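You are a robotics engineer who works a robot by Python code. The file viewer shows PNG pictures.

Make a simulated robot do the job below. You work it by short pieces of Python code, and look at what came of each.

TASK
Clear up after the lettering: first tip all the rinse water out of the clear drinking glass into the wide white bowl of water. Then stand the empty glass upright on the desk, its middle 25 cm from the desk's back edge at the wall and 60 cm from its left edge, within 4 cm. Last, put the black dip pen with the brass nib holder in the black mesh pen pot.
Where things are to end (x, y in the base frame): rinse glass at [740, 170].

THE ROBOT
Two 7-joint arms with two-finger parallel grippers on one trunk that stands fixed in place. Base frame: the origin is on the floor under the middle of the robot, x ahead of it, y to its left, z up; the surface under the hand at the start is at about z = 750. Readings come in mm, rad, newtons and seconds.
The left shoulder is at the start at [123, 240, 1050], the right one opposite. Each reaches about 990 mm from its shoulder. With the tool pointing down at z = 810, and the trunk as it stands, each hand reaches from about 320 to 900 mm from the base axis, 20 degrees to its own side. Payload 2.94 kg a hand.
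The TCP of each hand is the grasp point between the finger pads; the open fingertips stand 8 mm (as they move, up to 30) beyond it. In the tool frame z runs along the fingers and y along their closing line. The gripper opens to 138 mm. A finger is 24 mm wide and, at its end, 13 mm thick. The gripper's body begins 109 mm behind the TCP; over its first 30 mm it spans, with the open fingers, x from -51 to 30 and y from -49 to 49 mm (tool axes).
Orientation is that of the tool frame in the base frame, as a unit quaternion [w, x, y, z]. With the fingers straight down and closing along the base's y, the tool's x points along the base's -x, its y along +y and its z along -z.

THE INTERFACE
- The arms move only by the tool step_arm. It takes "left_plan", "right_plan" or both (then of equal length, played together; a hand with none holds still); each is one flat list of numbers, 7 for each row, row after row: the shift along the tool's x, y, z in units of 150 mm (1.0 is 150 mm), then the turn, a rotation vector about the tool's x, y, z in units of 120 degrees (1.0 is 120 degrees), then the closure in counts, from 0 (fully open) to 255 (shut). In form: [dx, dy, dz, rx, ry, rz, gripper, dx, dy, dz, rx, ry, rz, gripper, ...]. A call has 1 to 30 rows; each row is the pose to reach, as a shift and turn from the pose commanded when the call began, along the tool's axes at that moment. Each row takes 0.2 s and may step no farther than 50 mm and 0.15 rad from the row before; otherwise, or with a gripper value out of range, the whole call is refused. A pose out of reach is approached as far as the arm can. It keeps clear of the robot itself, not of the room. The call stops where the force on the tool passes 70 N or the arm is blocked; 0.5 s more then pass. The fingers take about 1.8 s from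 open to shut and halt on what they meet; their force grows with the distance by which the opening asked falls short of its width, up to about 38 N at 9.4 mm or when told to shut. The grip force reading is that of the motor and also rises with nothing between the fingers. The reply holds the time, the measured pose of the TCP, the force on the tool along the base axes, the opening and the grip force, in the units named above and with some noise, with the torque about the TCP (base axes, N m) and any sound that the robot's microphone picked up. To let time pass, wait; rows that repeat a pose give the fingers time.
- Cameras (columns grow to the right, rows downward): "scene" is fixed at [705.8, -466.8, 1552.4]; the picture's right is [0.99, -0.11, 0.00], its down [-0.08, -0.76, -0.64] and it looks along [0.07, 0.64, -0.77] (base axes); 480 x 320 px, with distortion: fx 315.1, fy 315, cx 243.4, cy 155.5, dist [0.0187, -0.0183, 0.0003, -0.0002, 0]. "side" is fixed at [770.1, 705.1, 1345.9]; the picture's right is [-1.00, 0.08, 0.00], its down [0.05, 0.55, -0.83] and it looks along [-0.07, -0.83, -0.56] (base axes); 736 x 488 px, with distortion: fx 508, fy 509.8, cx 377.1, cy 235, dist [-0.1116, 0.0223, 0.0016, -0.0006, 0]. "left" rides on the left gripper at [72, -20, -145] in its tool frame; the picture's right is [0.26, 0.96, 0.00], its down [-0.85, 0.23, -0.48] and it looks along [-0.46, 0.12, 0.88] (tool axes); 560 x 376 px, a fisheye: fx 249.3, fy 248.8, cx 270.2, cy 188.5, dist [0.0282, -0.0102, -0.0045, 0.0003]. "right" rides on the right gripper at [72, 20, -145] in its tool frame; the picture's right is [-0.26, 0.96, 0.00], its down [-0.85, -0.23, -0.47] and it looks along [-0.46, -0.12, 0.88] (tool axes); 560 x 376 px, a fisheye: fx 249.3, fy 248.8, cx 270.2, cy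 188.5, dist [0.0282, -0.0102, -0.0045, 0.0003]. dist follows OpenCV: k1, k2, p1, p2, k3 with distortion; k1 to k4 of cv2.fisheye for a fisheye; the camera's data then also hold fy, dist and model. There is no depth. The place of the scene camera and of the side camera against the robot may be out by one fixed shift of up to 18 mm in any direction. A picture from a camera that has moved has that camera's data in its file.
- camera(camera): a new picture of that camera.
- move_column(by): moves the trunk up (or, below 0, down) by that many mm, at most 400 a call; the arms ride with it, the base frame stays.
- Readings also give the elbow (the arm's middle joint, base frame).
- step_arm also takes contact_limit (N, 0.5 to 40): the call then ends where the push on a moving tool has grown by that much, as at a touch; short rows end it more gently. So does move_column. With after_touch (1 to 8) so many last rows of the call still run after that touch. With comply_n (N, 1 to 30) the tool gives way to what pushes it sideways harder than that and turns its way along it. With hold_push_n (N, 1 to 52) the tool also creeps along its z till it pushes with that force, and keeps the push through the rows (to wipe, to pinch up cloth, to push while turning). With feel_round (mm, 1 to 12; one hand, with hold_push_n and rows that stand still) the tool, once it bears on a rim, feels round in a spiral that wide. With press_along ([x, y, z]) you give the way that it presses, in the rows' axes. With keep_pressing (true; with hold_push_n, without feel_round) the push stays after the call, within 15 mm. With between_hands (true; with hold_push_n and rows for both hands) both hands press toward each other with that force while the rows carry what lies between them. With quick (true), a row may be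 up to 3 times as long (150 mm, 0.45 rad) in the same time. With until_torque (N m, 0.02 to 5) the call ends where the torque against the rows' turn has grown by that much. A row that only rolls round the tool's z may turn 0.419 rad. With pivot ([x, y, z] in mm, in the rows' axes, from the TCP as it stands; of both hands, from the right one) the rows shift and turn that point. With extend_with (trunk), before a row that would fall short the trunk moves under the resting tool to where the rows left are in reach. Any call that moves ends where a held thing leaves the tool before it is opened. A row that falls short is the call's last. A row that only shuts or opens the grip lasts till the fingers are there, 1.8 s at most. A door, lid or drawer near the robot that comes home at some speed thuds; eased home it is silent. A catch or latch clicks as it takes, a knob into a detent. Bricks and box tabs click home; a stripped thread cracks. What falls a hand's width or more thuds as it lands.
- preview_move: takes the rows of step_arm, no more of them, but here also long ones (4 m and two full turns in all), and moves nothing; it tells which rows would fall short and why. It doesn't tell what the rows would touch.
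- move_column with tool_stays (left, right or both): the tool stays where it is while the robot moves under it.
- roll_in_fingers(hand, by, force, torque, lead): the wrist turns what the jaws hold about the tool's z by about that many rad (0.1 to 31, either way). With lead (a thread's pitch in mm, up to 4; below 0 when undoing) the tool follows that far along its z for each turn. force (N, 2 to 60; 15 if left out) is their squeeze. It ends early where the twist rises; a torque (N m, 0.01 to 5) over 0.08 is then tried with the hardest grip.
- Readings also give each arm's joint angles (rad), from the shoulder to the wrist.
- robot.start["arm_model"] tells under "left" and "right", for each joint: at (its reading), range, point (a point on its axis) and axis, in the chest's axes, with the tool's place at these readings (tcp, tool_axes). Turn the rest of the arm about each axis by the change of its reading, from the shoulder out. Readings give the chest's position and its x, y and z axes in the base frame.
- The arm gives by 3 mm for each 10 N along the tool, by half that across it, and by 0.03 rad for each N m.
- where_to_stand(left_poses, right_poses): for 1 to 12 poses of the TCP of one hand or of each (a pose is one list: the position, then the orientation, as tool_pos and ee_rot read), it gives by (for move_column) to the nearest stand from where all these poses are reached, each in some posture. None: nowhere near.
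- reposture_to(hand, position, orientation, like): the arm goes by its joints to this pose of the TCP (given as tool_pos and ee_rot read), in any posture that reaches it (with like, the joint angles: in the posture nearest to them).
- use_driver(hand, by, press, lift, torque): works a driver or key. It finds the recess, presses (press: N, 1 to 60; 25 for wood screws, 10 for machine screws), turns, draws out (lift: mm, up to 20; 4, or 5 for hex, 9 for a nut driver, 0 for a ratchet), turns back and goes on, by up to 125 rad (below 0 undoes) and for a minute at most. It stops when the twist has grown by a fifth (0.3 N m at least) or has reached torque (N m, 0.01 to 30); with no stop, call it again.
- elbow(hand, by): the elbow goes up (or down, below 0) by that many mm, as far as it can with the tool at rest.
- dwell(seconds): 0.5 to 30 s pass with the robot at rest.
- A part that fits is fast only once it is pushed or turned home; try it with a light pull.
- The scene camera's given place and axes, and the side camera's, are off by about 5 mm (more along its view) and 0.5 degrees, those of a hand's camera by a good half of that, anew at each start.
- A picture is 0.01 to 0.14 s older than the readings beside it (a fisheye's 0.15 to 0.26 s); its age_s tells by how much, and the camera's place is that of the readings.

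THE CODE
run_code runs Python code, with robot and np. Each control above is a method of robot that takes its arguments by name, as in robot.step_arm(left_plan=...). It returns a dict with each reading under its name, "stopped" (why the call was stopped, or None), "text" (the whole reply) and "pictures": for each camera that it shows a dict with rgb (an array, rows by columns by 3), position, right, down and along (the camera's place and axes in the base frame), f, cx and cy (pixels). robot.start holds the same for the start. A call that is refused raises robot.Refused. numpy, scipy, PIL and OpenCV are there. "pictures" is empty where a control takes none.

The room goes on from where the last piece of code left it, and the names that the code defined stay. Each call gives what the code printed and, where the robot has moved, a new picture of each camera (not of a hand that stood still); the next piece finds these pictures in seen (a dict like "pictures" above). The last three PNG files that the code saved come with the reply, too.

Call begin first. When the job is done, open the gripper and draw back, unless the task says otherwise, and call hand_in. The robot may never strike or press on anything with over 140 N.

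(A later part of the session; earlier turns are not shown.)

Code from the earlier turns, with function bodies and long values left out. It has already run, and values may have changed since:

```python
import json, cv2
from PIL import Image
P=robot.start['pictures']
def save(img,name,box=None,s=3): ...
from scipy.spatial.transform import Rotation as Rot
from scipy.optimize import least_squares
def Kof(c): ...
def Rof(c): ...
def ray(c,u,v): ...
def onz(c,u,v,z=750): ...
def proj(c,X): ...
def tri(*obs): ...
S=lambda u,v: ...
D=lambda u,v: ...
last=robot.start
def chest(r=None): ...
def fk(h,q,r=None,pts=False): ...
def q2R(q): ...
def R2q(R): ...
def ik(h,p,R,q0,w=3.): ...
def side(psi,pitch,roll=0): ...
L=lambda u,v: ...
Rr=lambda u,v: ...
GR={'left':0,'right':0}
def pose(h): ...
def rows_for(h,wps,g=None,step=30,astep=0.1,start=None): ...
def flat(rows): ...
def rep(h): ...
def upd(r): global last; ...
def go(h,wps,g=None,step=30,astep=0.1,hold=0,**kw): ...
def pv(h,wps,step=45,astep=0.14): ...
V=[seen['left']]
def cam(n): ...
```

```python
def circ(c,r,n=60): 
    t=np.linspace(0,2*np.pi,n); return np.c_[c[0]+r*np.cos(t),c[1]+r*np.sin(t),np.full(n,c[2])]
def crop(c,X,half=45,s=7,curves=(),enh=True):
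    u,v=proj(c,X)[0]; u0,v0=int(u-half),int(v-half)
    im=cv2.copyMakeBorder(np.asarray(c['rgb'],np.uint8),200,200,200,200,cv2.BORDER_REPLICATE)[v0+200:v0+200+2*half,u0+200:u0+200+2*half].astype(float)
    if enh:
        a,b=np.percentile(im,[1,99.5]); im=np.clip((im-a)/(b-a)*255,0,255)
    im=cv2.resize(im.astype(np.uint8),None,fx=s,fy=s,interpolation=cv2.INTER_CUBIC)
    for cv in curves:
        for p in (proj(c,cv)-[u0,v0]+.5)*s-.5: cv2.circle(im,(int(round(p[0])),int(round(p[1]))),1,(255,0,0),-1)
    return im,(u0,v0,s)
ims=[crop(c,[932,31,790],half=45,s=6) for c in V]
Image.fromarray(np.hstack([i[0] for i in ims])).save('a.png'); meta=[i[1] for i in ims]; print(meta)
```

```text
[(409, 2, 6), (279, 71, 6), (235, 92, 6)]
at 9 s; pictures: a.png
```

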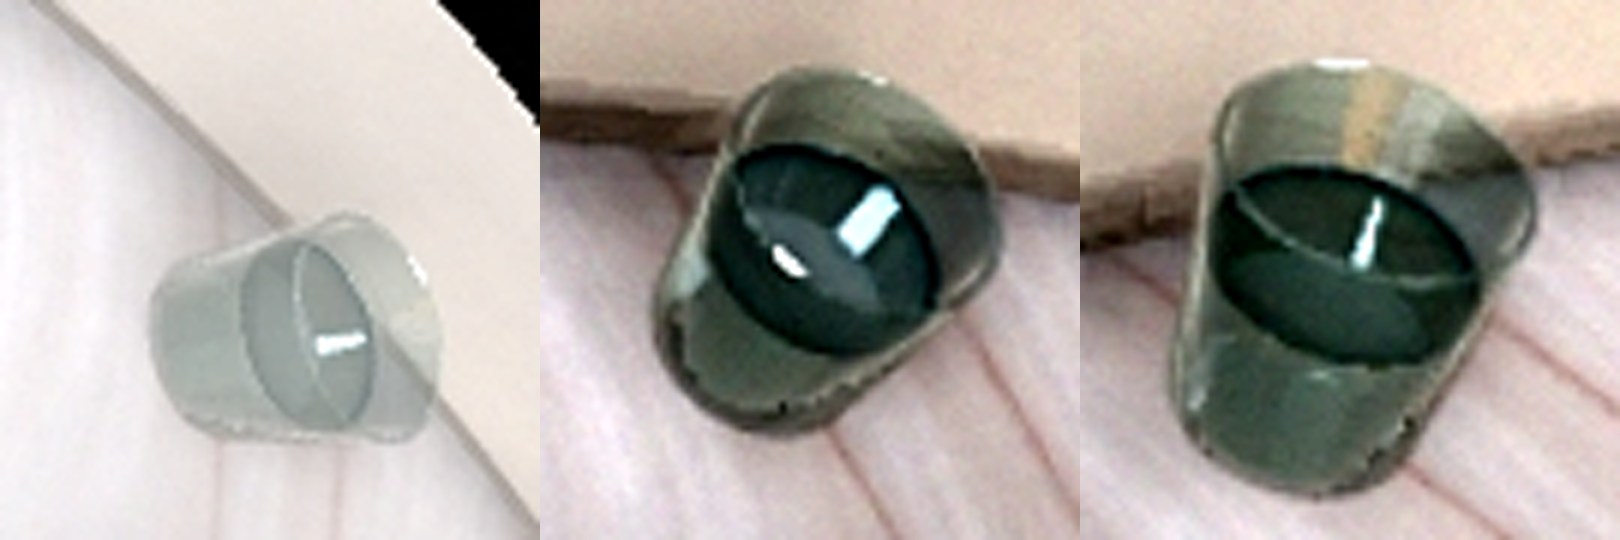

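```python
def fitc(obs,x0,fixz=None):
    def f(x):
        z=fixz if fixz is not None else x[2]
        return [np.hypot(*(onz(c,u,v,z)[:2]-x[:2]))-x[3] for c,u,v in obs]+[(x[2]-z)]
    s=least_squares(f,x0); return s.x,np.abs(s.fun).max()
def C(i,pts): 
    u0,v0,s=meta[i]; return [(V[i],u0+(u-540*i+.5)/s-.5,v0+(v+.5)/s-.5) for u,v in pts]
rim=C(0,[(345,212),(395,235),(430,285),(443,350),(428,420),(392,445),(296,280),(310,350)])+C(1,[(820,65),(880,78),(950,122),(1000,200),(995,270),(750,98)])+C(2,[(1340,60),(1420,72),(1500,130),(1538,205),(1510,262),(1420,282),(1300,250),(1213,140),(1250,82)])
base=C(0,[(150,330),(165,395),(200,430),(165,275)])+C(1,[(655,330),(680,395),(740,430),(800,432)])+C(2,[(1172,400),(1210,460),(1300,497),(1380,485)])
wat=C(0,[(300,243),(243,310),(275,395),(335,430),(377,360),(350,275)])+C(1,[(790,143),(880,180),(940,280),(850,357),(740,305),(712,230)])+C(2,[(1310,166),(1420,195),(1482,290),(1390,367),(1260,330),(1213,250)])
print('rim',fitc(rim,[932,31,825,32]));print('base',fitc(base,[932,31,750,26]),fitc(base,[932,31,750,26],751));print('water',fitc(wat,[932,31,800,29]))
F=lambda c,pts,s=2.5:[(c,(u+.5)/s-.5,(v+.5)/s-.5) for u,v in pts]
bowl=F(V[1],[(470,219),(400,243),(352,295),(342,340),(550,244),(587,310),(565,383),(500,435),(450,446)])+F(V[2],[(340,380),(250,405),(190,480),(175,550),(215,635),(290,668),(470,520)])+F(P['left'],[(444,525),(470,478),(520,472),(575,500),(588,545),(530,594),(470,578)])
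print('bowl',fitc(bowl,[900,230,795,62]))
bw=F(V[1],[(470,250),(400,278),(368,335),(540,272),(574,335),(540,398)])+F(V[2],[(340,418),(260,447),(208,545),(240,625)])
print('bowl water',fitc(bw,[900,230,780,55]))
pot=F(V[2],[(970,470),(925,485),(1030,510),(1070,590),(1045,650)])+F(V[1],[(868,560),(890,500),(960,478),(900,640),(1005,510)])+F(P['left'],[(217,350),(250,307),(290,330),(240,398)])
print('pot',fitc(pot,[760,10,845,42]))
print('wall',[onz(*o).round() for o in F(V[2],[(520,348),(850,290),(100,475)])+F(V[1],[(700,232),(950,268),(250,240)])])
```

```text
rim (array([920.97,  35.85, 834.46,  34.23]), np.float64(15.663930960831433))
base (array([973.06, -12.63, 746.69,  82.92]), np.float64(12.96745135672208)) (array([970.08, -10.17, 751.  ,  82.35]), np.float64(12.419891887057062))
water (array([927.48,  28.85, 797.58,  31.46]), np.float64(15.3083599874231))
bowl (array([899.47, 229.71, 796.84,  66.18]), np.float64(5.543422946408086))
bowl water (array([922.82, 236.68, 737.49,  65.82]), np.float64(4.071096261606023))
pot (array([761.22,   8.68, 846.34,  42.11]), np.float64(4.708079804337338))
wall [array([991., 110., 750.]), array([ 987., -148.,  750.]), array([988., 366., 750.]), array([999.,  85., 750.]), array([ 993., -114.,  750.]), array([1000.,  394.,  750.])]
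at 9 s; pictures: none, as the robot has not moved
```

```python
for name,ob,z in (('rim',rim,830),('base',base,752),('water',wat,800),('bowl',bowl,797),('pot',pot,846)):
    for i,c in enumerate(V+[P['left']]):
        o=[a for a in ob if a[0] is c]
        if len(o)>=3: print(name,i,fitc(o,[930,30,z,30] if name in('rim','base','water') else ([900,230,z,62] if name=='bowl' else [760,10,z,42]),z))
    o=[a for a in ob if a[0] is not V[0]]
    print(' w/o 0',fitc(o,[930,30,z,30] if name in('rim','base','water') else ([900,230,z,62] if name=='bowl' else [760,10,z,42])))
for c in V: print(c['position'],c['along'],c['age_s'])
```

```text
rim 0 (array([915.86,  19.96, 830.  ,  33.04]), np.float64(1.4524468559209396))
rim 1 (array([931.85,  34.17, 830.  ,  33.88]), np.float64(0.6871650458523604))
rim 2 (array([926.97,  40.39, 830.  ,  33.09]), np.float64(1.438392521577974))
 w/o 0 (array([948.12,  20.99, 807.29,  37.12]), np.float64(1.585777712236073))
base 0 (array([917.98,  17.  , 752.  ,  30.17]), np.float64(0.678016834189691))
base 1 (array([932.41,  34.42, 752.  ,  27.5 ]), np.float64(0.5046817619225621))
base 2 (array([930.24,  37.06, 752.  ,  30.82]), np.float64(0.2753351320415369))
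 w/o 0 (array([959.75,  11.31, 706.05,  33.86]), np.float64(2.0240192300912625))
water 0 (array([917.8 ,  17.62, 800.  ,  29.41]), np.float64(0.9735980622292324))
water 1 (array([933.61,  32.38, 800.  ,  30.22]), np.float64(1.0519083360941366))
water 2 (array([928.13,  38.  , 800.  ,  30.14]), np.float64(0.8109570495714813))
 w/o 0 (array([951.83,  16.86, 771.36,  33.72]), np.float64(1.4636935599138141))
bowl 1 (array([902.65, 228.38, 797.  ,  65.26]), np.float64(1.7027159638887355))
bowl 2 (array([895.64, 233.31, 797.  ,  64.88]), np.float64(1.744429769837005))
bowl 3 (array([899.38, 227.73, 797.  ,  67.22]), np.float64(2.8156841444776575))
 w/o 0 (array([899.47, 229.71, 796.84,  66.18]), np.float64(5.543429552267639))
pot 1 (array([761.15,   7.62, 846.  ,  44.07]), np.float64(0.7664811349192036))
pot 2 (array([758.67,   9.84, 846.  ,  41.09]), np.float64(1.57838451544184))
pot 3 (array([762.93,   6.36, 846.  ,  42.17]), np.float64(0.24250207090436504))
 w/o 0 (array([761.22,   8.68, 846.34,  42.11]), np.float64(4.708080903981148))
[ 662.7  286.6 1156.6] [-0.28 -0.17 -0.95] 0.246
[ 746.3  182.1 1083.4] [ 0.25 -0.2  -0.95] 0.22
[ 754.4  199.9 1016.2] [ 0.4  -0.42 -0.81] 0.234
at 9 s; pictures: none, as the robot has not moved
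```

```python
upd(robot.dwell(seconds=0.6)); rep('left')
c=cam('left'); V.append(c); p,R=pose('left')
print(c['position']-V[2]['position'],(c['along']-V[2]['along'])*57.3)
def inplane(c,u,v,p,R,y):
    o,d=ray(c,u,v); o=R.T@(o-p); d=R.T@d; return o+d*(y-o[1])/d[1]
for o in F(V[2],[(520,352),(513,412),(478,473),(474,398),(470,403),(412,472),(410,570)]): print('L',inplane(*o,p,R,-46.1))
for o in F(V[2],[(835,435),(808,495),(833,560),(868,497),(875,505),(925,590),(872,668)]): print('R',inplane(*o,p,R,46.1))
G=np.array([932,34.5])
cv=[circ([*G,827],34),circ([*G,750],28.5),circ([*G,797],30.5)]
Image.fromarray(np.hstack([crop(k,[932,31,790],half=45,s=6,curves=cv)[0] for k in (V[1],V[2],V[3])])).save('a.png')
```

```text
left t 10.0 stop None p [820.1 130.2 885.2] z [ 0.73 -0.5  -0.46] x [ 0.38 -0.27  0.89] F [-0.3, 0.0, 0.0] T [0.0, -0.02, -0.02] gap 92.2 0.1 q [1.318, 1.164, -1.161, 1.892, 0.691, -0.534, -2.255] chest [80.0, 0.1, 1026.8]
[ 0.  -0.1  0. ] [-0.01  0.   -0.01]
L [ 18.76 -46.1    3.51]
L [ -0.24 -46.1    8.33]
L [ -0.47 -46.1  -25.81]
L [ 23.01 -46.1  -38.08]
L [ 23.06 -46.1  -40.69]
L [ 24.73 -46.1  -70.36]
L [  5.95 -46.1  -69.59]
R [10.31 46.1  23.  ]
R [-12.32  46.1   24.57]
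R [-11.48  46.1  -11.37]
R [ 10.5   46.1  -13.94]
R [ 11.36  46.1  -19.16]
R [ 13.14  46.1  -54.1 ]
R [-10.67  46.1  -52.47]
at 10 s; pictures: scene, side, a.png
```

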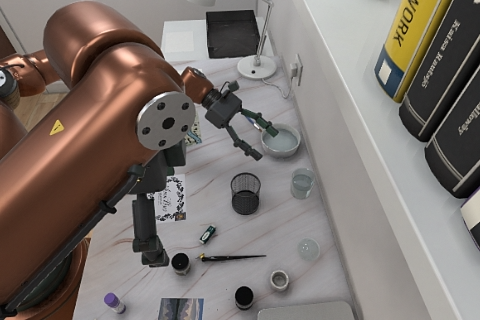

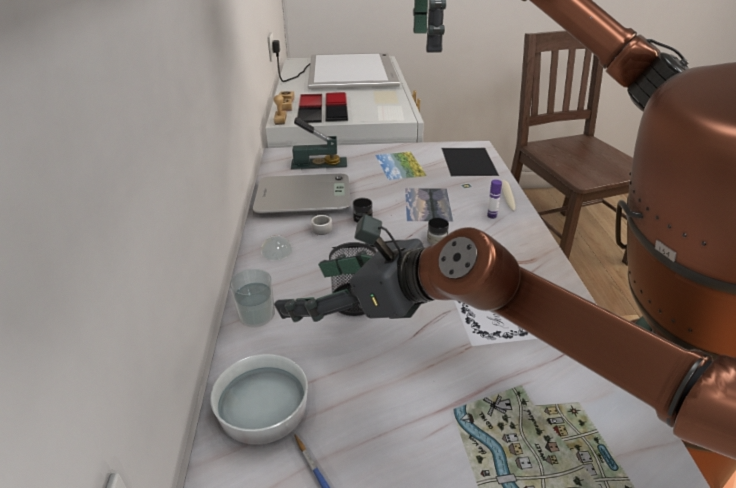

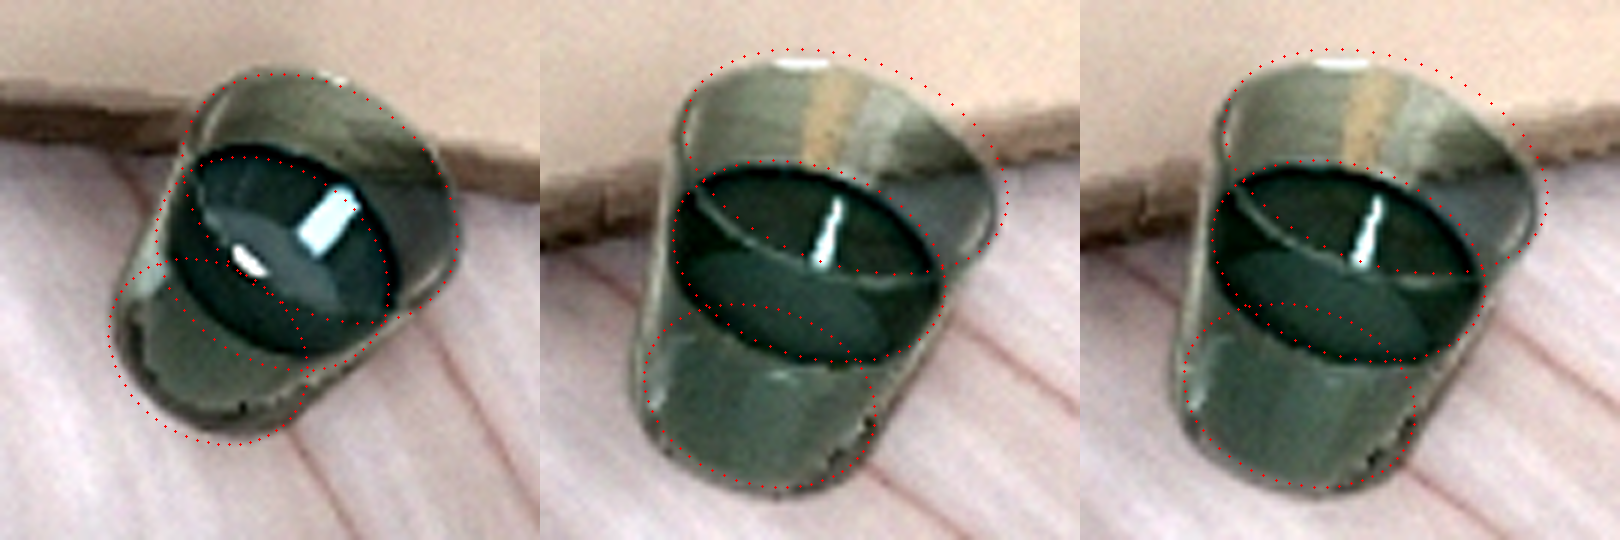

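```python
G=np.array([930,34.5]); Rg=side(-35,25); pg=np.array([*G,790.])-4*Rg[:,2]
pre=pg-55*Rg[:,2]+[0,0,25]
print(pg,pre)
pv('left',[(pre,Rg),(pg,Rg),(pg+[0,0,90],Rg),([865,180,890],Rg),([865,180,880],side(-35,25,-75)),([870,190,870],side(-35,22,-145))],step=100,astep=0.2)
```

```text
[927.03  36.58 791.69] [886.2   65.17 839.93]
20 every row is in reach
at 10 s; pictures: scene, side
```

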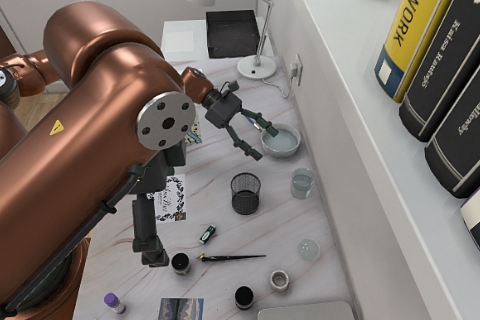

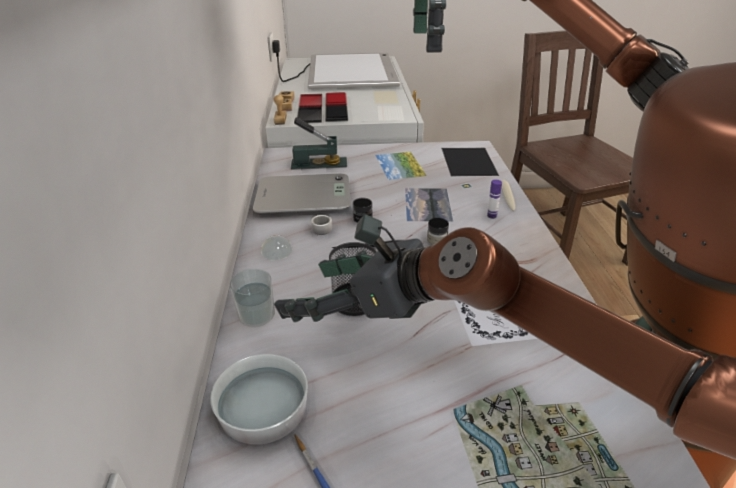

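```python
go('left',[(pre+[-8,6,0],Rg)],step=15,hold=3)
upd(robot.dwell(seconds=0.6))
c=cam('left');V.append(c)
cv=[circ([*G,825],33.5),circ([*G,750],29),circ([*G,797],30)]
im,m=crop(c,[*G,790],half=70,s=6,curves=cv);print(m);Image.fromarray(im).save('a.png')
```

```text
left t 12.2 stop None p [878.8  69.9 840.2] z [ 0.74 -0.52 -0.43] x [ 0.35 -0.24  0.9 ] F [-0.3, 0.0, -1.1] T [0.02, 0.02, -0.01] gap 92.2 0.0 q [1.311, 0.913, -1.171, 1.616, 0.583, -0.464, -2.262] chest [80.0, -0.0, 1026.8]
(195, 95, 6)
at 13 s; pictures: scene, left, side, a.png
```

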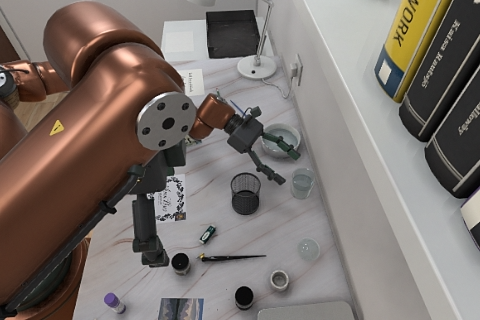

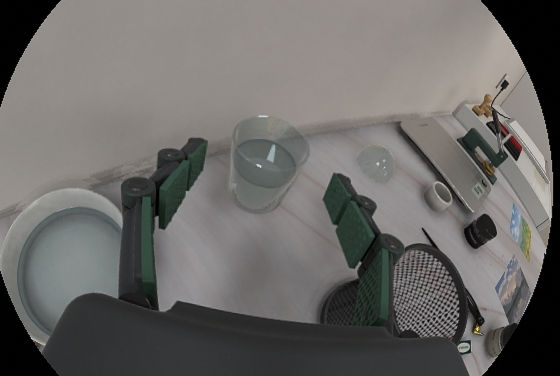

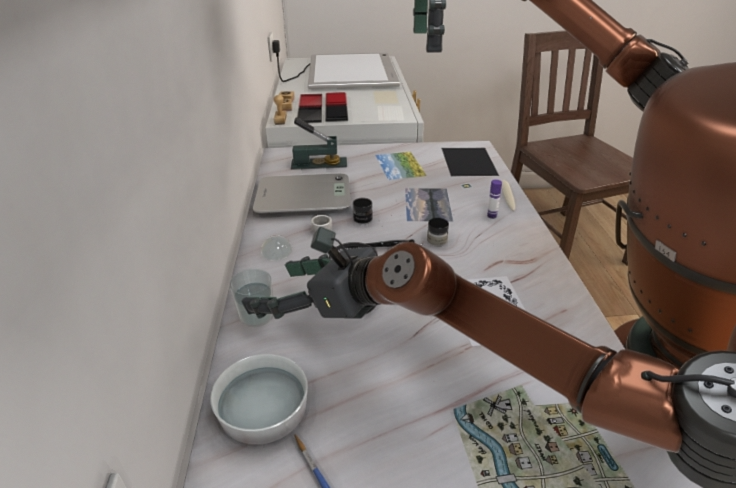

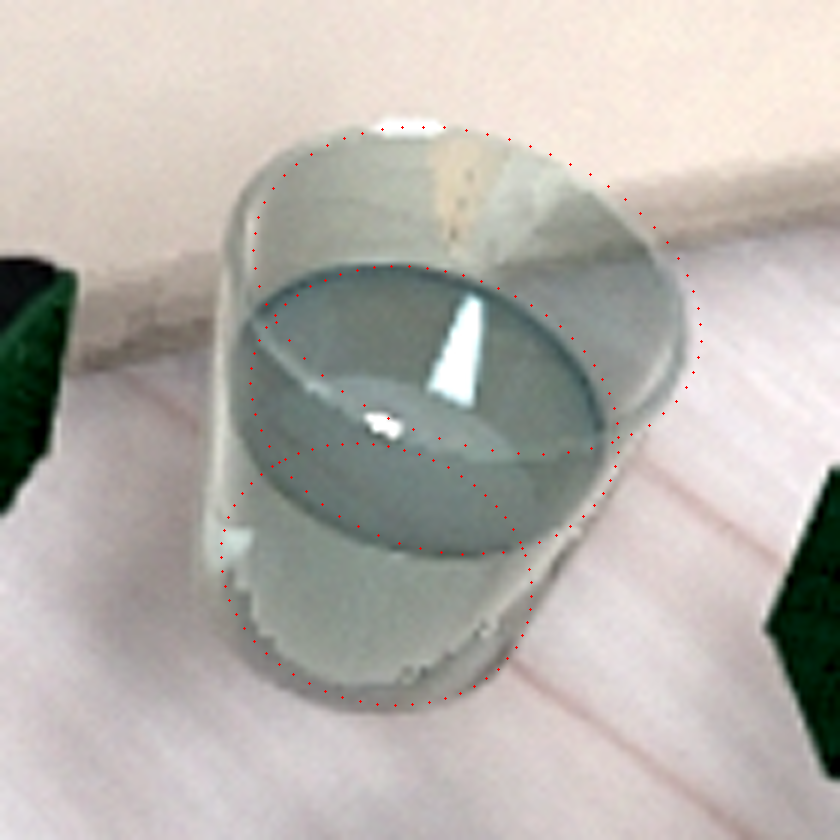

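```python
go('left',[(pg-25*Rg[:,2]+[0,0,3],Rg),(pg,Rg)],g=90,step=10,hold=1,contact_limit=3)
upd(robot.dwell(seconds=0.6)); rep('left')
c=cam('left');V.append(c)
im,m=crop(c,[*G,790],half=110,s=4,curves=cv,enh=False);print(m);Image.fromarray(im).save('a.png')
```

```text
left t 16.4 stop None p [926.7  38.7 793.2] z [ 0.74 -0.52 -0.42] x [ 0.34 -0.24  0.91] F [0.3, -0.2, 0.1] T [-0.02, 0.04, 0.0] gap 89.8 0.1 q [1.335, 0.73, -1.222, 1.333, 0.578, -0.349, -2.311] chest [80.1, -0.0, 1026.8]
left t 17.1 stop None p [926.5  38.3 793.1] z [ 0.74 -0.52 -0.42] x [ 0.34 -0.24  0.91] F [0.5, 0.1, -0.4] T [0.0, -0.01, -0.02] gap 89.8 0.1 q [1.333, 0.73, -1.222, 1.333, 0.578, -0.349, -2.311] chest [80.1, -0.0, 1026.8]
(161, 70, 4)
at 17 s; pictures: scene, left, side, a.png
```

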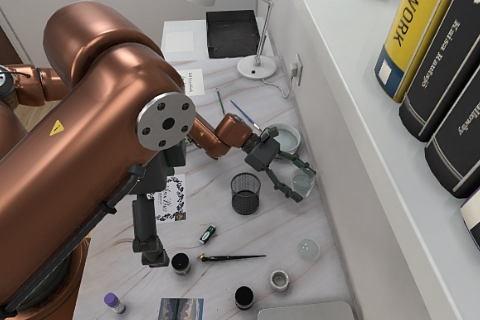

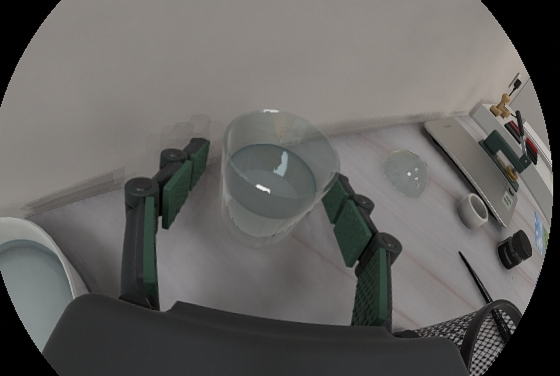

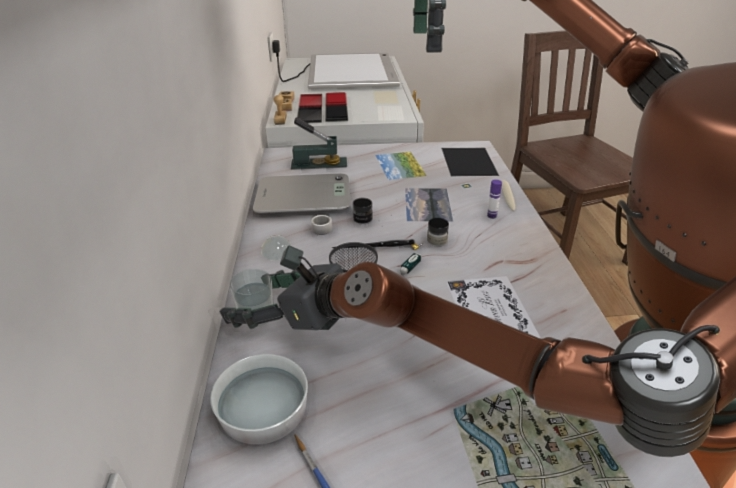

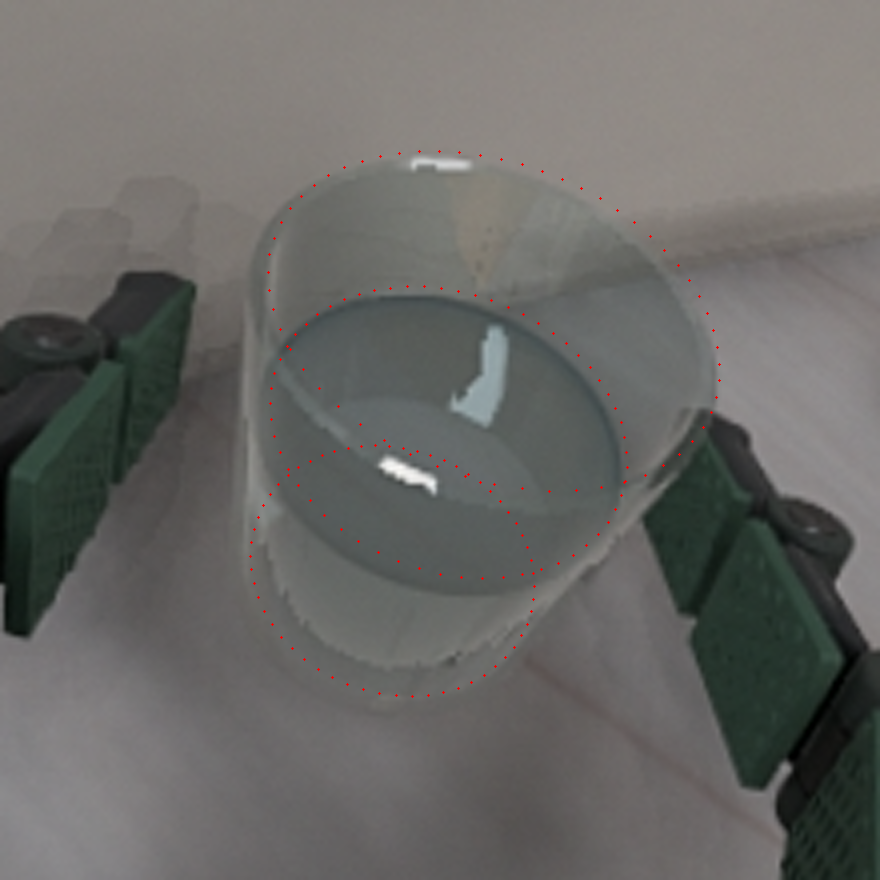

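```python
def grip(h,gs):
    rows=[[0,0,0,0,0,0,g] for g in gs]; r=upd(robot.step_arm(**{h+'_plan':flat(rows)})); GR[h]=gs[-1]; rep(h); return r
go('left',[(pg+[-1,0.5,-1],Rg)],hold=1)
grip('left',[105,118,126,132,138,144,150,156,160,160,160])
F0=robot.dwell(seconds=1); upd(F0); rep('left')
```

```text
left t 17.8 stop None p [926.5  37.2 791.2] z [ 0.75 -0.52 -0.42] x [ 0.35 -0.24  0.91] F [-0.4, 0.7, 0.4] T [0.0, -0.01, 0.03] gap 89.8 0.1 q [1.323, 0.719, -1.21, 1.332, 0.555, -0.361, -2.3] chest [80.0, -0.0, 1026.8]
left t 21.4 stop None p [927.7  36.9 791.6] z [ 0.75 -0.52 -0.42] x [ 0.35 -0.24  0.91] F [0.2, -0.3, 0.5] T [-0.01, 0.01, 0.02] gap 64.2 37.2 q [1.328, 0.721, -1.215, 1.328, 0.562, -0.36, -2.302] chest [80.2, -0.0, 1026.8]
left t 22.4 stop None p [928.   36.7 791.8] z [ 0.74 -0.52 -0.42] x [ 0.35 -0.24  0.91] F [-0.4, -0.2, 0.6] T [-0.01, 0.05, -0.01] gap 64.2 36.8 q [1.328, 0.723, -1.215, 1.333, 0.562, -0.363, -2.3] chest [79.7, 0.8, 1026.3]
at 22 s; pictures: scene, left, side
```

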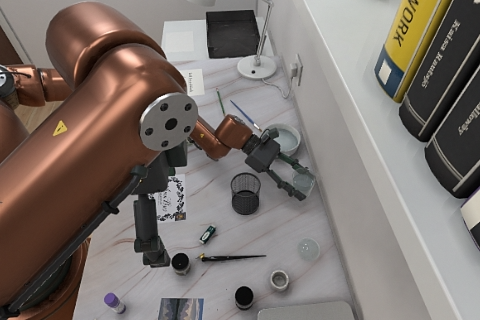

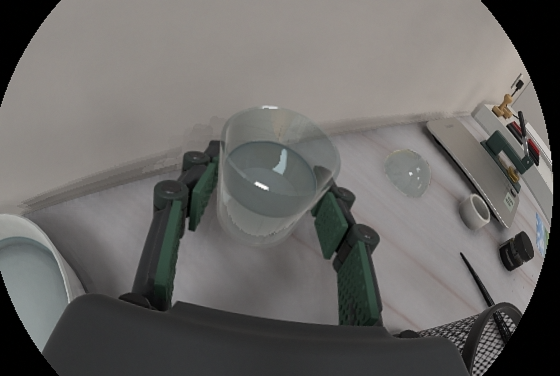

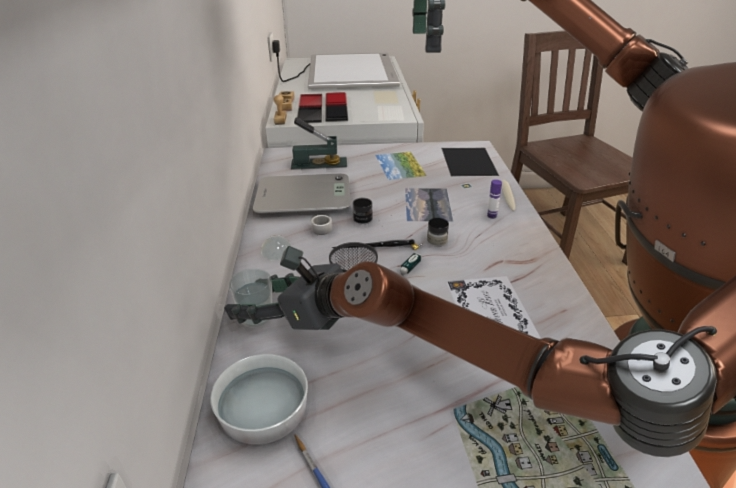

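```python
pG,RG=pose('left'); cG=cam('left')
base_t=RG.T@(np.array([930,34.5,750])-pG); ax_t=RG.T@np.array([0,0,1.]); print(base_t,ax_t)
def smooth(h,p1,R1,n,g=None,hold=0,**kw):
    p0,R0=pose(h); rv=Rot.from_matrix(R0.T@R1).as_rotvec(); w=[]
    for i in range(1,n+1):
        s=i/n; s=s*s*(3-2*s); w.append((p0+(np.array(p1)-p0)*s,R0@Rot.from_rotvec(rv*s).as_matrix()))
    return go(h,w,g=g,step=49,astep=.149,hold=hold,**kw)
smooth('left',pG+[-12,8,85],RG,14)
upd(robot.dwell(seconds=2)); rep('left'); Wfull=last['left_wrist_force']
```

```text
[-36.67   0.64  20.27] [ 0.91  0.   -0.42]
left t 26.6 stop None p [914.1  45.7 876.5] z [ 0.75 -0.52 -0.42] x [ 0.35 -0.24  0.91] F [0.0, 0.0, -3.1] T [0.0, 0.01, -0.01] gap 64.2 36.7 q [1.431, 0.855, -1.215, 1.524, 0.67, -0.478, -2.288] chest [86.6, 0.6, 1030.1]
left t 28.6 stop None p [913.6  43.3 877.2] z [ 0.75 -0.52 -0.42] x [ 0.35 -0.24  0.91] F [0.4, 1.0, -1.8] T [0.0, 0.01, 0.03] gap 64.2 37.4 q [1.435, 0.848, -1.22, 1.51, 0.679, -0.471, -2.295] chest [84.8, -0.1, 1030.5]
at 29 s; pictures: scene, left, side
```

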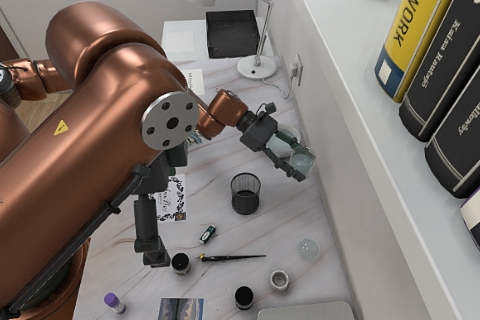

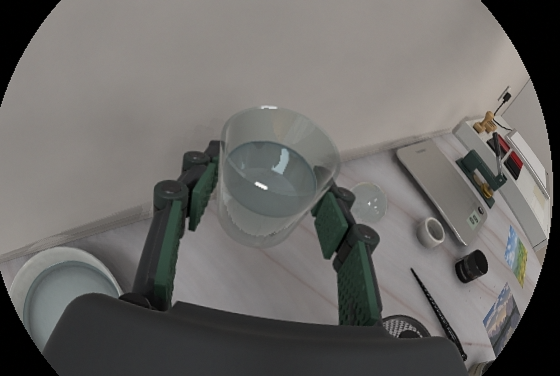

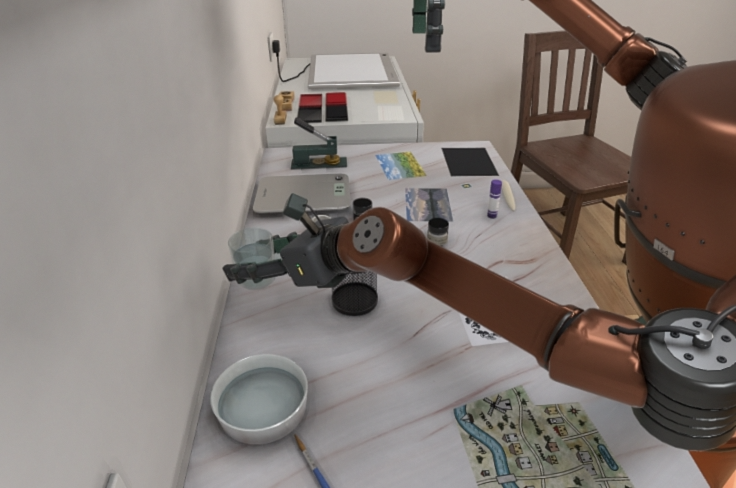

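```python
B=np.array([899,230.]);HB=796;H=75;RT=34;RB=29.5
e1=np.array([0,1.,0]);e2=np.cross(ax_t,e1);t=np.linspace(0,2*np.pi,36,endpoint=False)
gp=np.vstack([base_t+ax_t*h+(RB+(RT-RB)*h/H)*(np.outer(np.cos(t),e1)+np.outer(np.sin(t),e2)) for h in np.linspace(0,H,8)])
def box(x,y,z): return np.array([[a,b,c] for a in np.linspace(*x,3) for b in np.linspace(*y,3) for c in np.linspace(*z,5)])
hp=np.vstack([box((-13,13),(-47,47),(-12,29)),box((-15,15),(-60,60),(-110,-12)),box((-51,30),(-55,55),(-200,-109)),box((40,100),(-45,5),(-175,-125))])
allp=np.vstack([gp,hp])
def pourpose(phi,off=14,clear=13):
    R=side(-35,25-5*np.clip((phi-90)/60,0,1),-phi); a=R@ax_t
    d=a[:2]/np.linalg.norm(a[:2]) if phi>1 else np.array([.574,.819])
    low=np.array([d[0]*a[2],d[1]*a[2],-np.hypot(*a[:2])])
    lip=R@(base_t+ax_t*H)+RT*low
    pxy=B-off*d-lip[:2]
    W=allp@R.T; rr=np.hypot(*(W[:,:2]+pxy-B).T)
    need=np.maximum(HB+clear-np.maximum(0,rr-72)*1.5,775)
    z=max((need-W[:,2]).max(),HB+22-lip[2])
    p=np.r_[pxy,z]
    return p,R,np.degrees(np.arccos(a[2])),p+lip,d,(W+p)[:,0].max()
for phi in range(0,160,10):
    p,R,th,lip,d,xm=pourpose(phi); print(phi,p.round(),round(th),lip.round(),d,round(xm))
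```

```text
0 [869. 193. 851.] 0 [891. 219. 884.] [0.57 0.82] 922
10 [868. 188. 855.] 9 [891. 218. 882.] [0.55 0.84] 919
20 [868. 183. 858.] 18 [892. 218. 879.] [0.51 0.86] 916
30 [868. 180. 859.] 27 [892. 218. 874.] [0.48 0.88] 912
40 [869. 177. 860.] 36 [893. 217. 867.] [0.44 0.9 ] 913
50 [871. 175. 861.] 45 [893. 217. 861.] [0.41 0.91] 916
60 [874. 174. 864.] 54 [894. 217. 856.] [0.36 0.93] 919
70 [877. 175. 865.] 63 [895. 217. 850.] [0.32 0.95] 922
80 [881. 176. 865.] 71 [895. 217. 843.] [0.27 0.96] 925
90 [885. 179. 864.] 80 [896. 216. 836.] [0.21 0.98] 930
100 [889. 183. 865.] 88 [897. 216. 831.] [0.14 0.99] 938
110 [893. 187. 865.] 97 [898. 216. 827.] [0.07 1.  ] 944
120 [897. 193. 864.] 105 [899. 216. 821.] [-0.01  1.  ] 949
130 [900. 199. 863.] 113 [901. 216. 818.] [-0.11  0.99] 953
140 [902. 205. 865.] 120 [902. 216. 818.] [-0.22  0.98] 956
150 [904. 211. 867.] 126 [904. 217. 818.] [-0.35  0.94] 957
at 29 s; pictures: none, as the robot has not moved
```

```python
p,R,*_=pourpose(0); smooth('left',p+[0,0,14],R,20)
go('left',[(pourpose(f)[0]+[0,0,14*(1-f/30)],pourpose(f)[1]) for f in np.linspace(2,30,15)],hold=2)
upd(robot.dwell(seconds=1)); rep('left')
def look(name='a.png'):
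    a=cam('side');b=cam('scene');c=cam('left')
    ims=[crop(a,[890,210,830],half=100,s=3,enh=False)[0],crop(b,[890,210,830],half=50,s=6,enh=False)[0]]
    Image.fromarray(np.hstack(ims)).save(name); return a,b,c
a,b,c=look()
im=np.ascontiguousarray(cv2.resize(c['rgb'],None,fx=2,fy=2))
for q in proj(c,circ([*B,HB],65)): cv2.circle(im,(int(q[0]*2),int(q[1]*2)),1,(255,0,0),-1)
Image.fromarray(im).save('b.png')
```

```text
left t 33.5 stop None p [871.8 194.  863.4] z [ 0.74 -0.52 -0.42] x [ 0.35 -0.24  0.91] F [0.8, -0.2, -4.2] T [0.0, -0.02, -0.03] gap 64.2 37.5 q [1.344, 1.185, -1.271, 1.681, 0.838, -0.267, -2.419] chest [79.3, 0.5, 1029.9]
left t 37.0 stop None p [868.4 181.2 859.9] z [ 0.75 -0.51 -0.42] x [0.58 0.2  0.79] F [0.5, 0.8, -2.1] T [0.0, -0.01, -0.01] gap 64.2 37.3 q [1.216, 1.115, -1.063, 1.702, 0.848, -0.403, -2.004] chest [79.2, 0.5, 1030.0]
left t 38.1 stop None p [868.4 181.1 860.1] z [ 0.75 -0.52 -0.42] x [0.58 0.2  0.79] F [-0.7, -0.3, -2.5] T [0.01, 0.0, 0.03] gap 64.2 36.6 q [1.216, 1.115, -1.063, 1.702, 0.846, -0.403, -2.004] chest [79.1, 0.5, 1030.0]
at 38 s; pictures: scene, left, side, a.png, b.png
```

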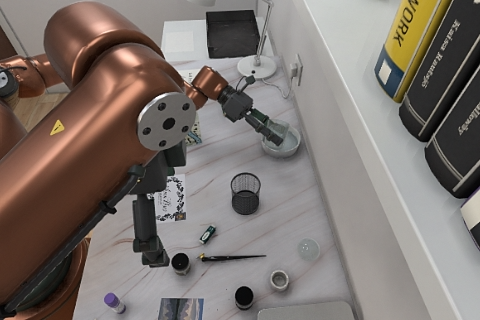

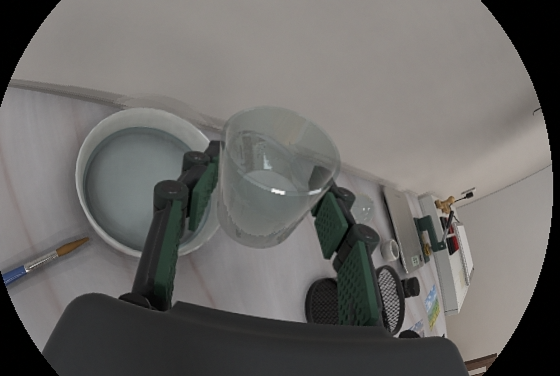

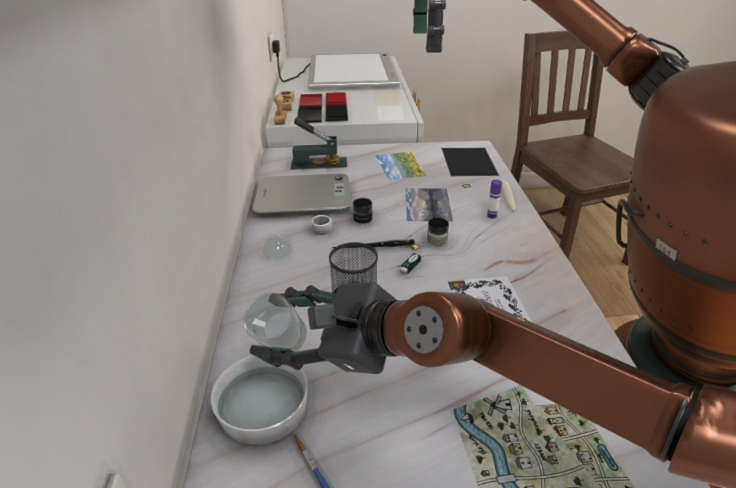

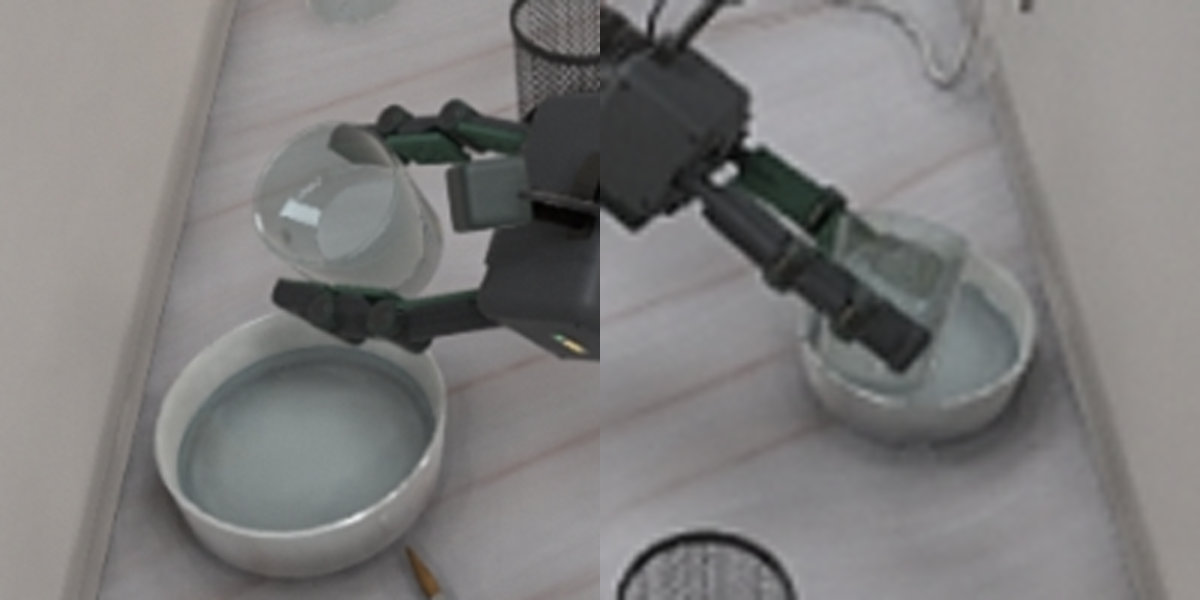

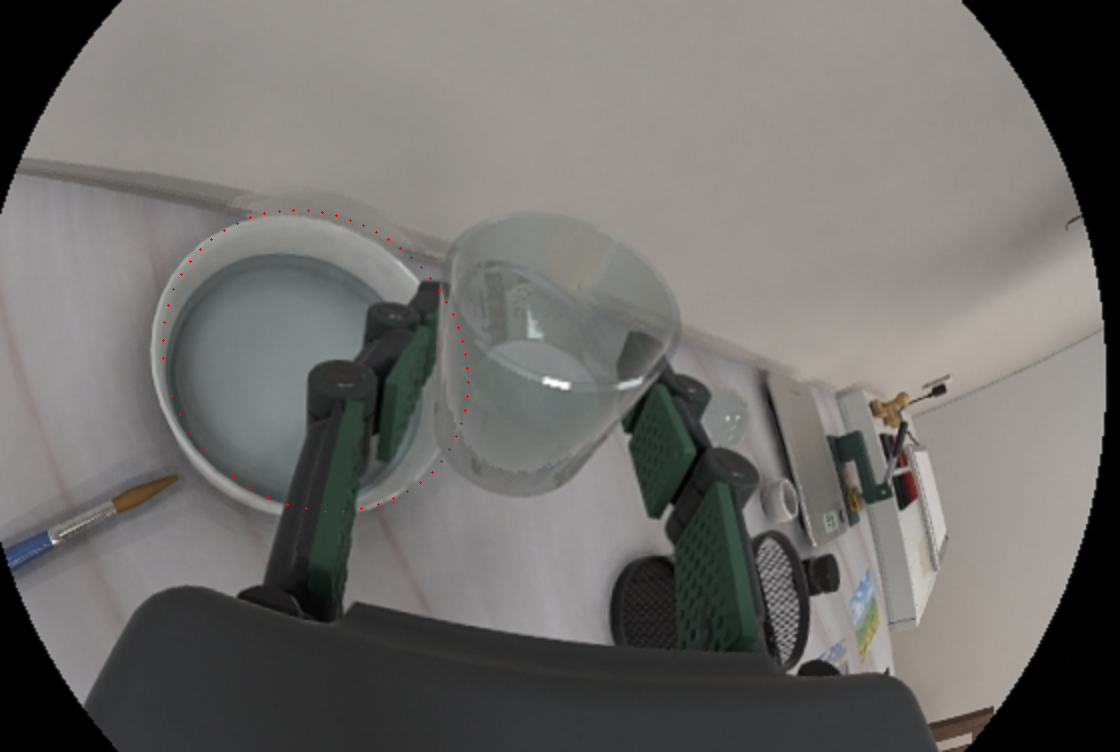

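```python
pp=lambda f:pourpose(f,off=7)[:2]
go('left',[pp(f) for f in np.linspace(32,72,21)])
a,b,c=look()
```

```text
left t 42.6 stop None p [879.2 180.9 866.1] z [ 0.74 -0.52 -0.43] x [0.65 0.7  0.28] F [0.3, -0.1, -1.9] T [0.01, 0.02, 0.0] gap 64.2 36.5 q [1.133, 1.028, -0.85, 1.669, 0.979, -0.538, -1.504] chest [79.0, -0.8, 1028.3]
at 43 s; pictures: scene, left, side, a.png
```

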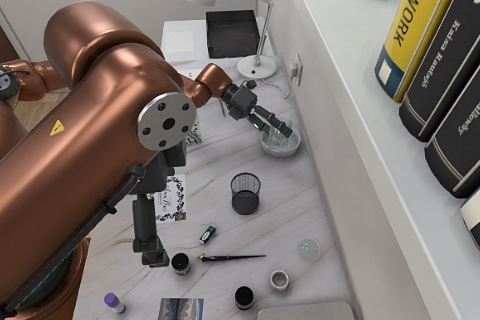

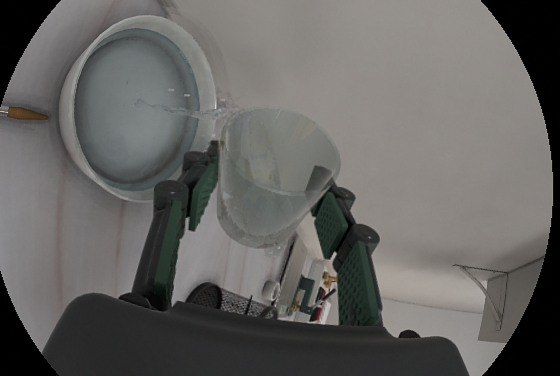

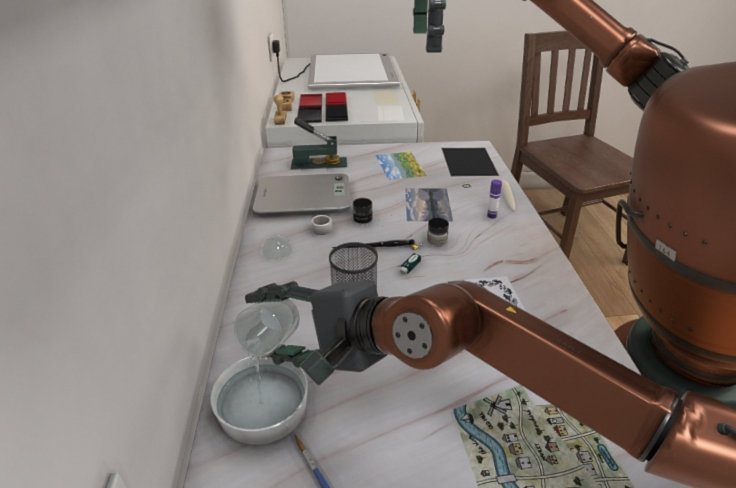

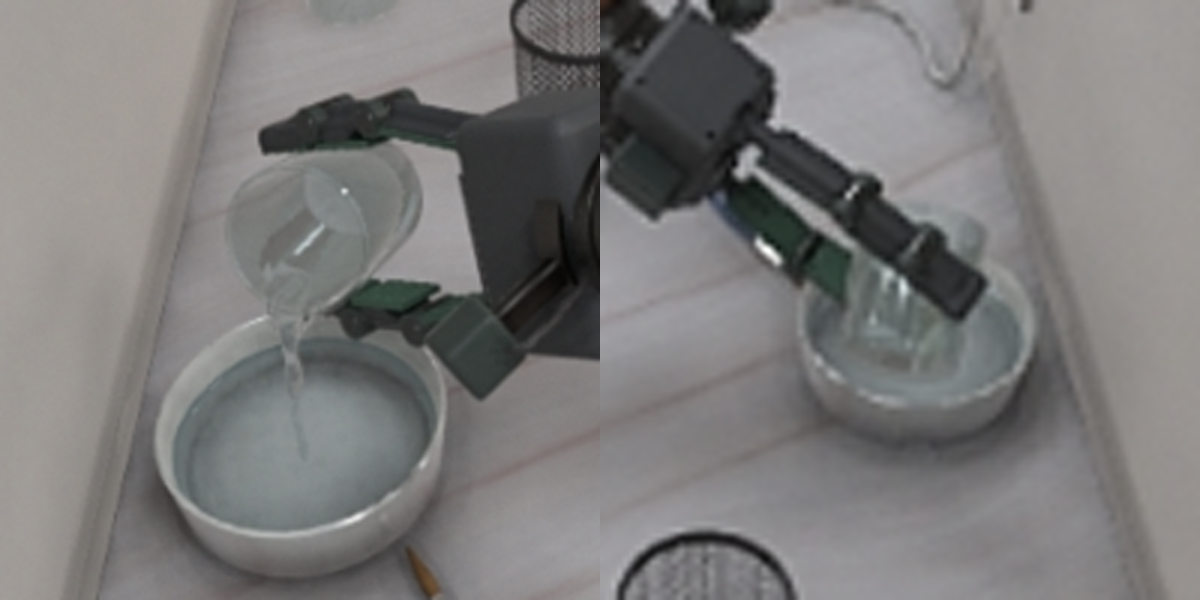

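```python
go('left',[pp(f) for f in np.linspace(74,112,20)])
go('left',[pp(f) for f in np.linspace(115,150,12)],hold=2)
upd(robot.dwell(seconds=5)); rep('left')
a,b,c=look()
```

```text
left t 50.1 stop None p [894.4 193.5 864.7] z [ 0.75 -0.53 -0.39] x [ 0.42  0.84 -0.35] F [-1.1, 0.3, -1.2] T [0.0, 0.02, -0.03] gap 64.2 35.9 q [1.049, 0.934, -0.663, 1.599, 1.051, -0.585, -1.025] chest [79.0, -0.7, 1028.3]
left t 53.0 stop None p [900.1 220.6 865.4] z [ 0.77 -0.54 -0.35] x [ 0.04  0.58 -0.81] F [-0.4, -0.8, -1.3] T [0.01, 0.02, 0.0] gap 64.2 36.5 q [0.967, 0.859, -0.476, 1.567, 1.087, -0.644, -0.531] chest [78.9, -0.8, 1028.3]
left t 58.0 stop None p [900.2 220.5 865.2] z [ 0.77 -0.54 -0.35] x [ 0.04  0.58 -0.81] F [0.3, -0.2, -1.1] T [0.01, -0.02, 0.0] gap 64.2 36.2 q [0.969, 0.859, -0.478, 1.567, 1.087, -0.642, -0.532] chest [78.9, -0.8, 1028.3]
at 58 s; pictures: scene, left, side, a.png
```

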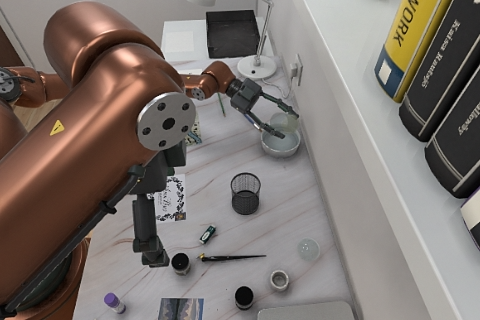

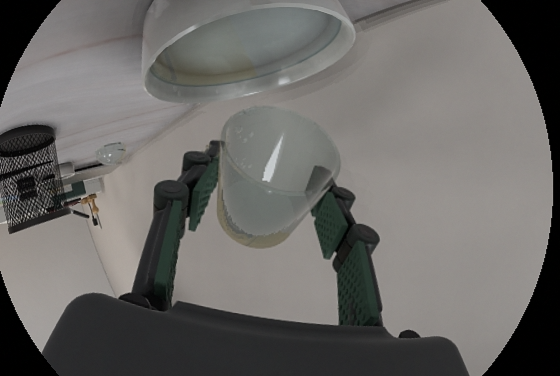

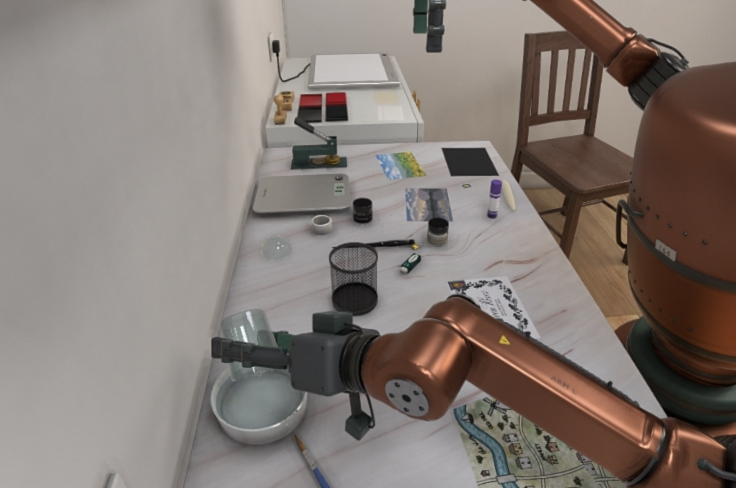

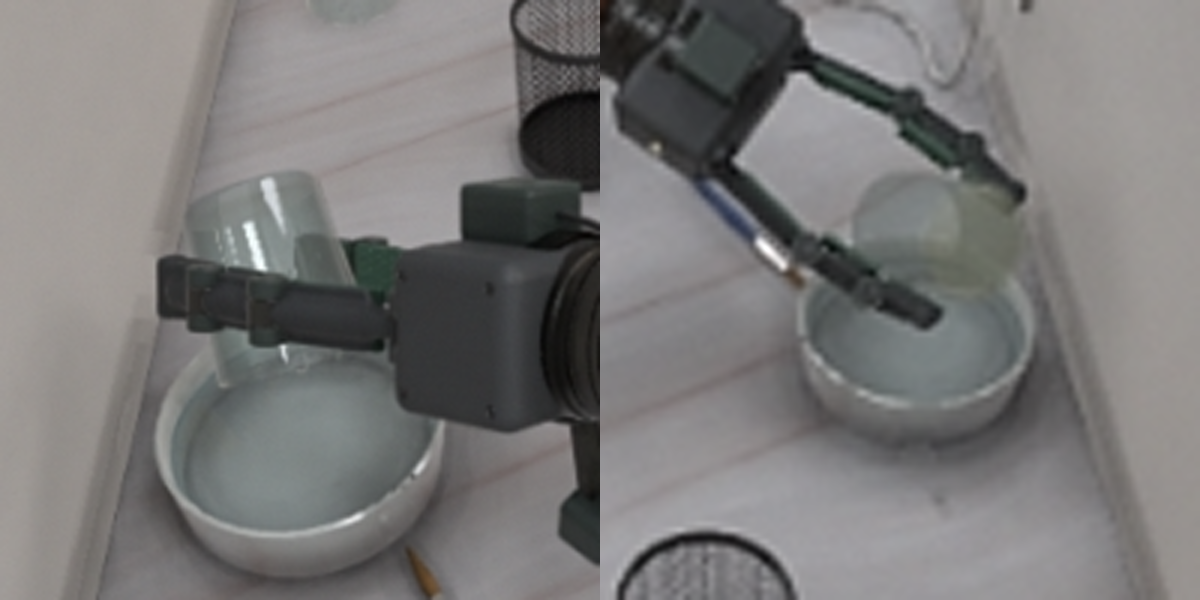

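```python
upd(robot.dwell(seconds=2))
go('left',[(pp(f)[0]+[0,0,min(12,(150-f)*.4)],pp(f)[1]) for f in np.linspace(145,0,28)],astep=.149,hold=1)
T=np.array([740,170,750.]); Rp=side(-25,25)
Rp=Rot.from_rotvec([0,0,np.radians(10)]).as_matrix()@RG
pT=T-Rp@base_t; print(pT, Rp@ax_t)
pv('left',[(pT+[0,0,85],Rp),(pT,Rp),(pT-70*Rp[:,2],Rp)])
```

```text
left t 66.1 stop None p [874.1 197.5 863.5] z [ 0.74 -0.52 -0.42] x [ 0.35 -0.24  0.91] F [-0.5, -0.9, -1.4] T [0.02, 0.06, 0.01] gap 64.2 36.2 q [1.353, 1.185, -1.272, 1.672, 0.871, -0.272, -2.442] chest [79.0, -0.8, 1028.3]
[737.65 171.82 791.8 ] [-0. -0.  1.]
8 every row is in reach
at 66 s; pictures: scene, left, side
```

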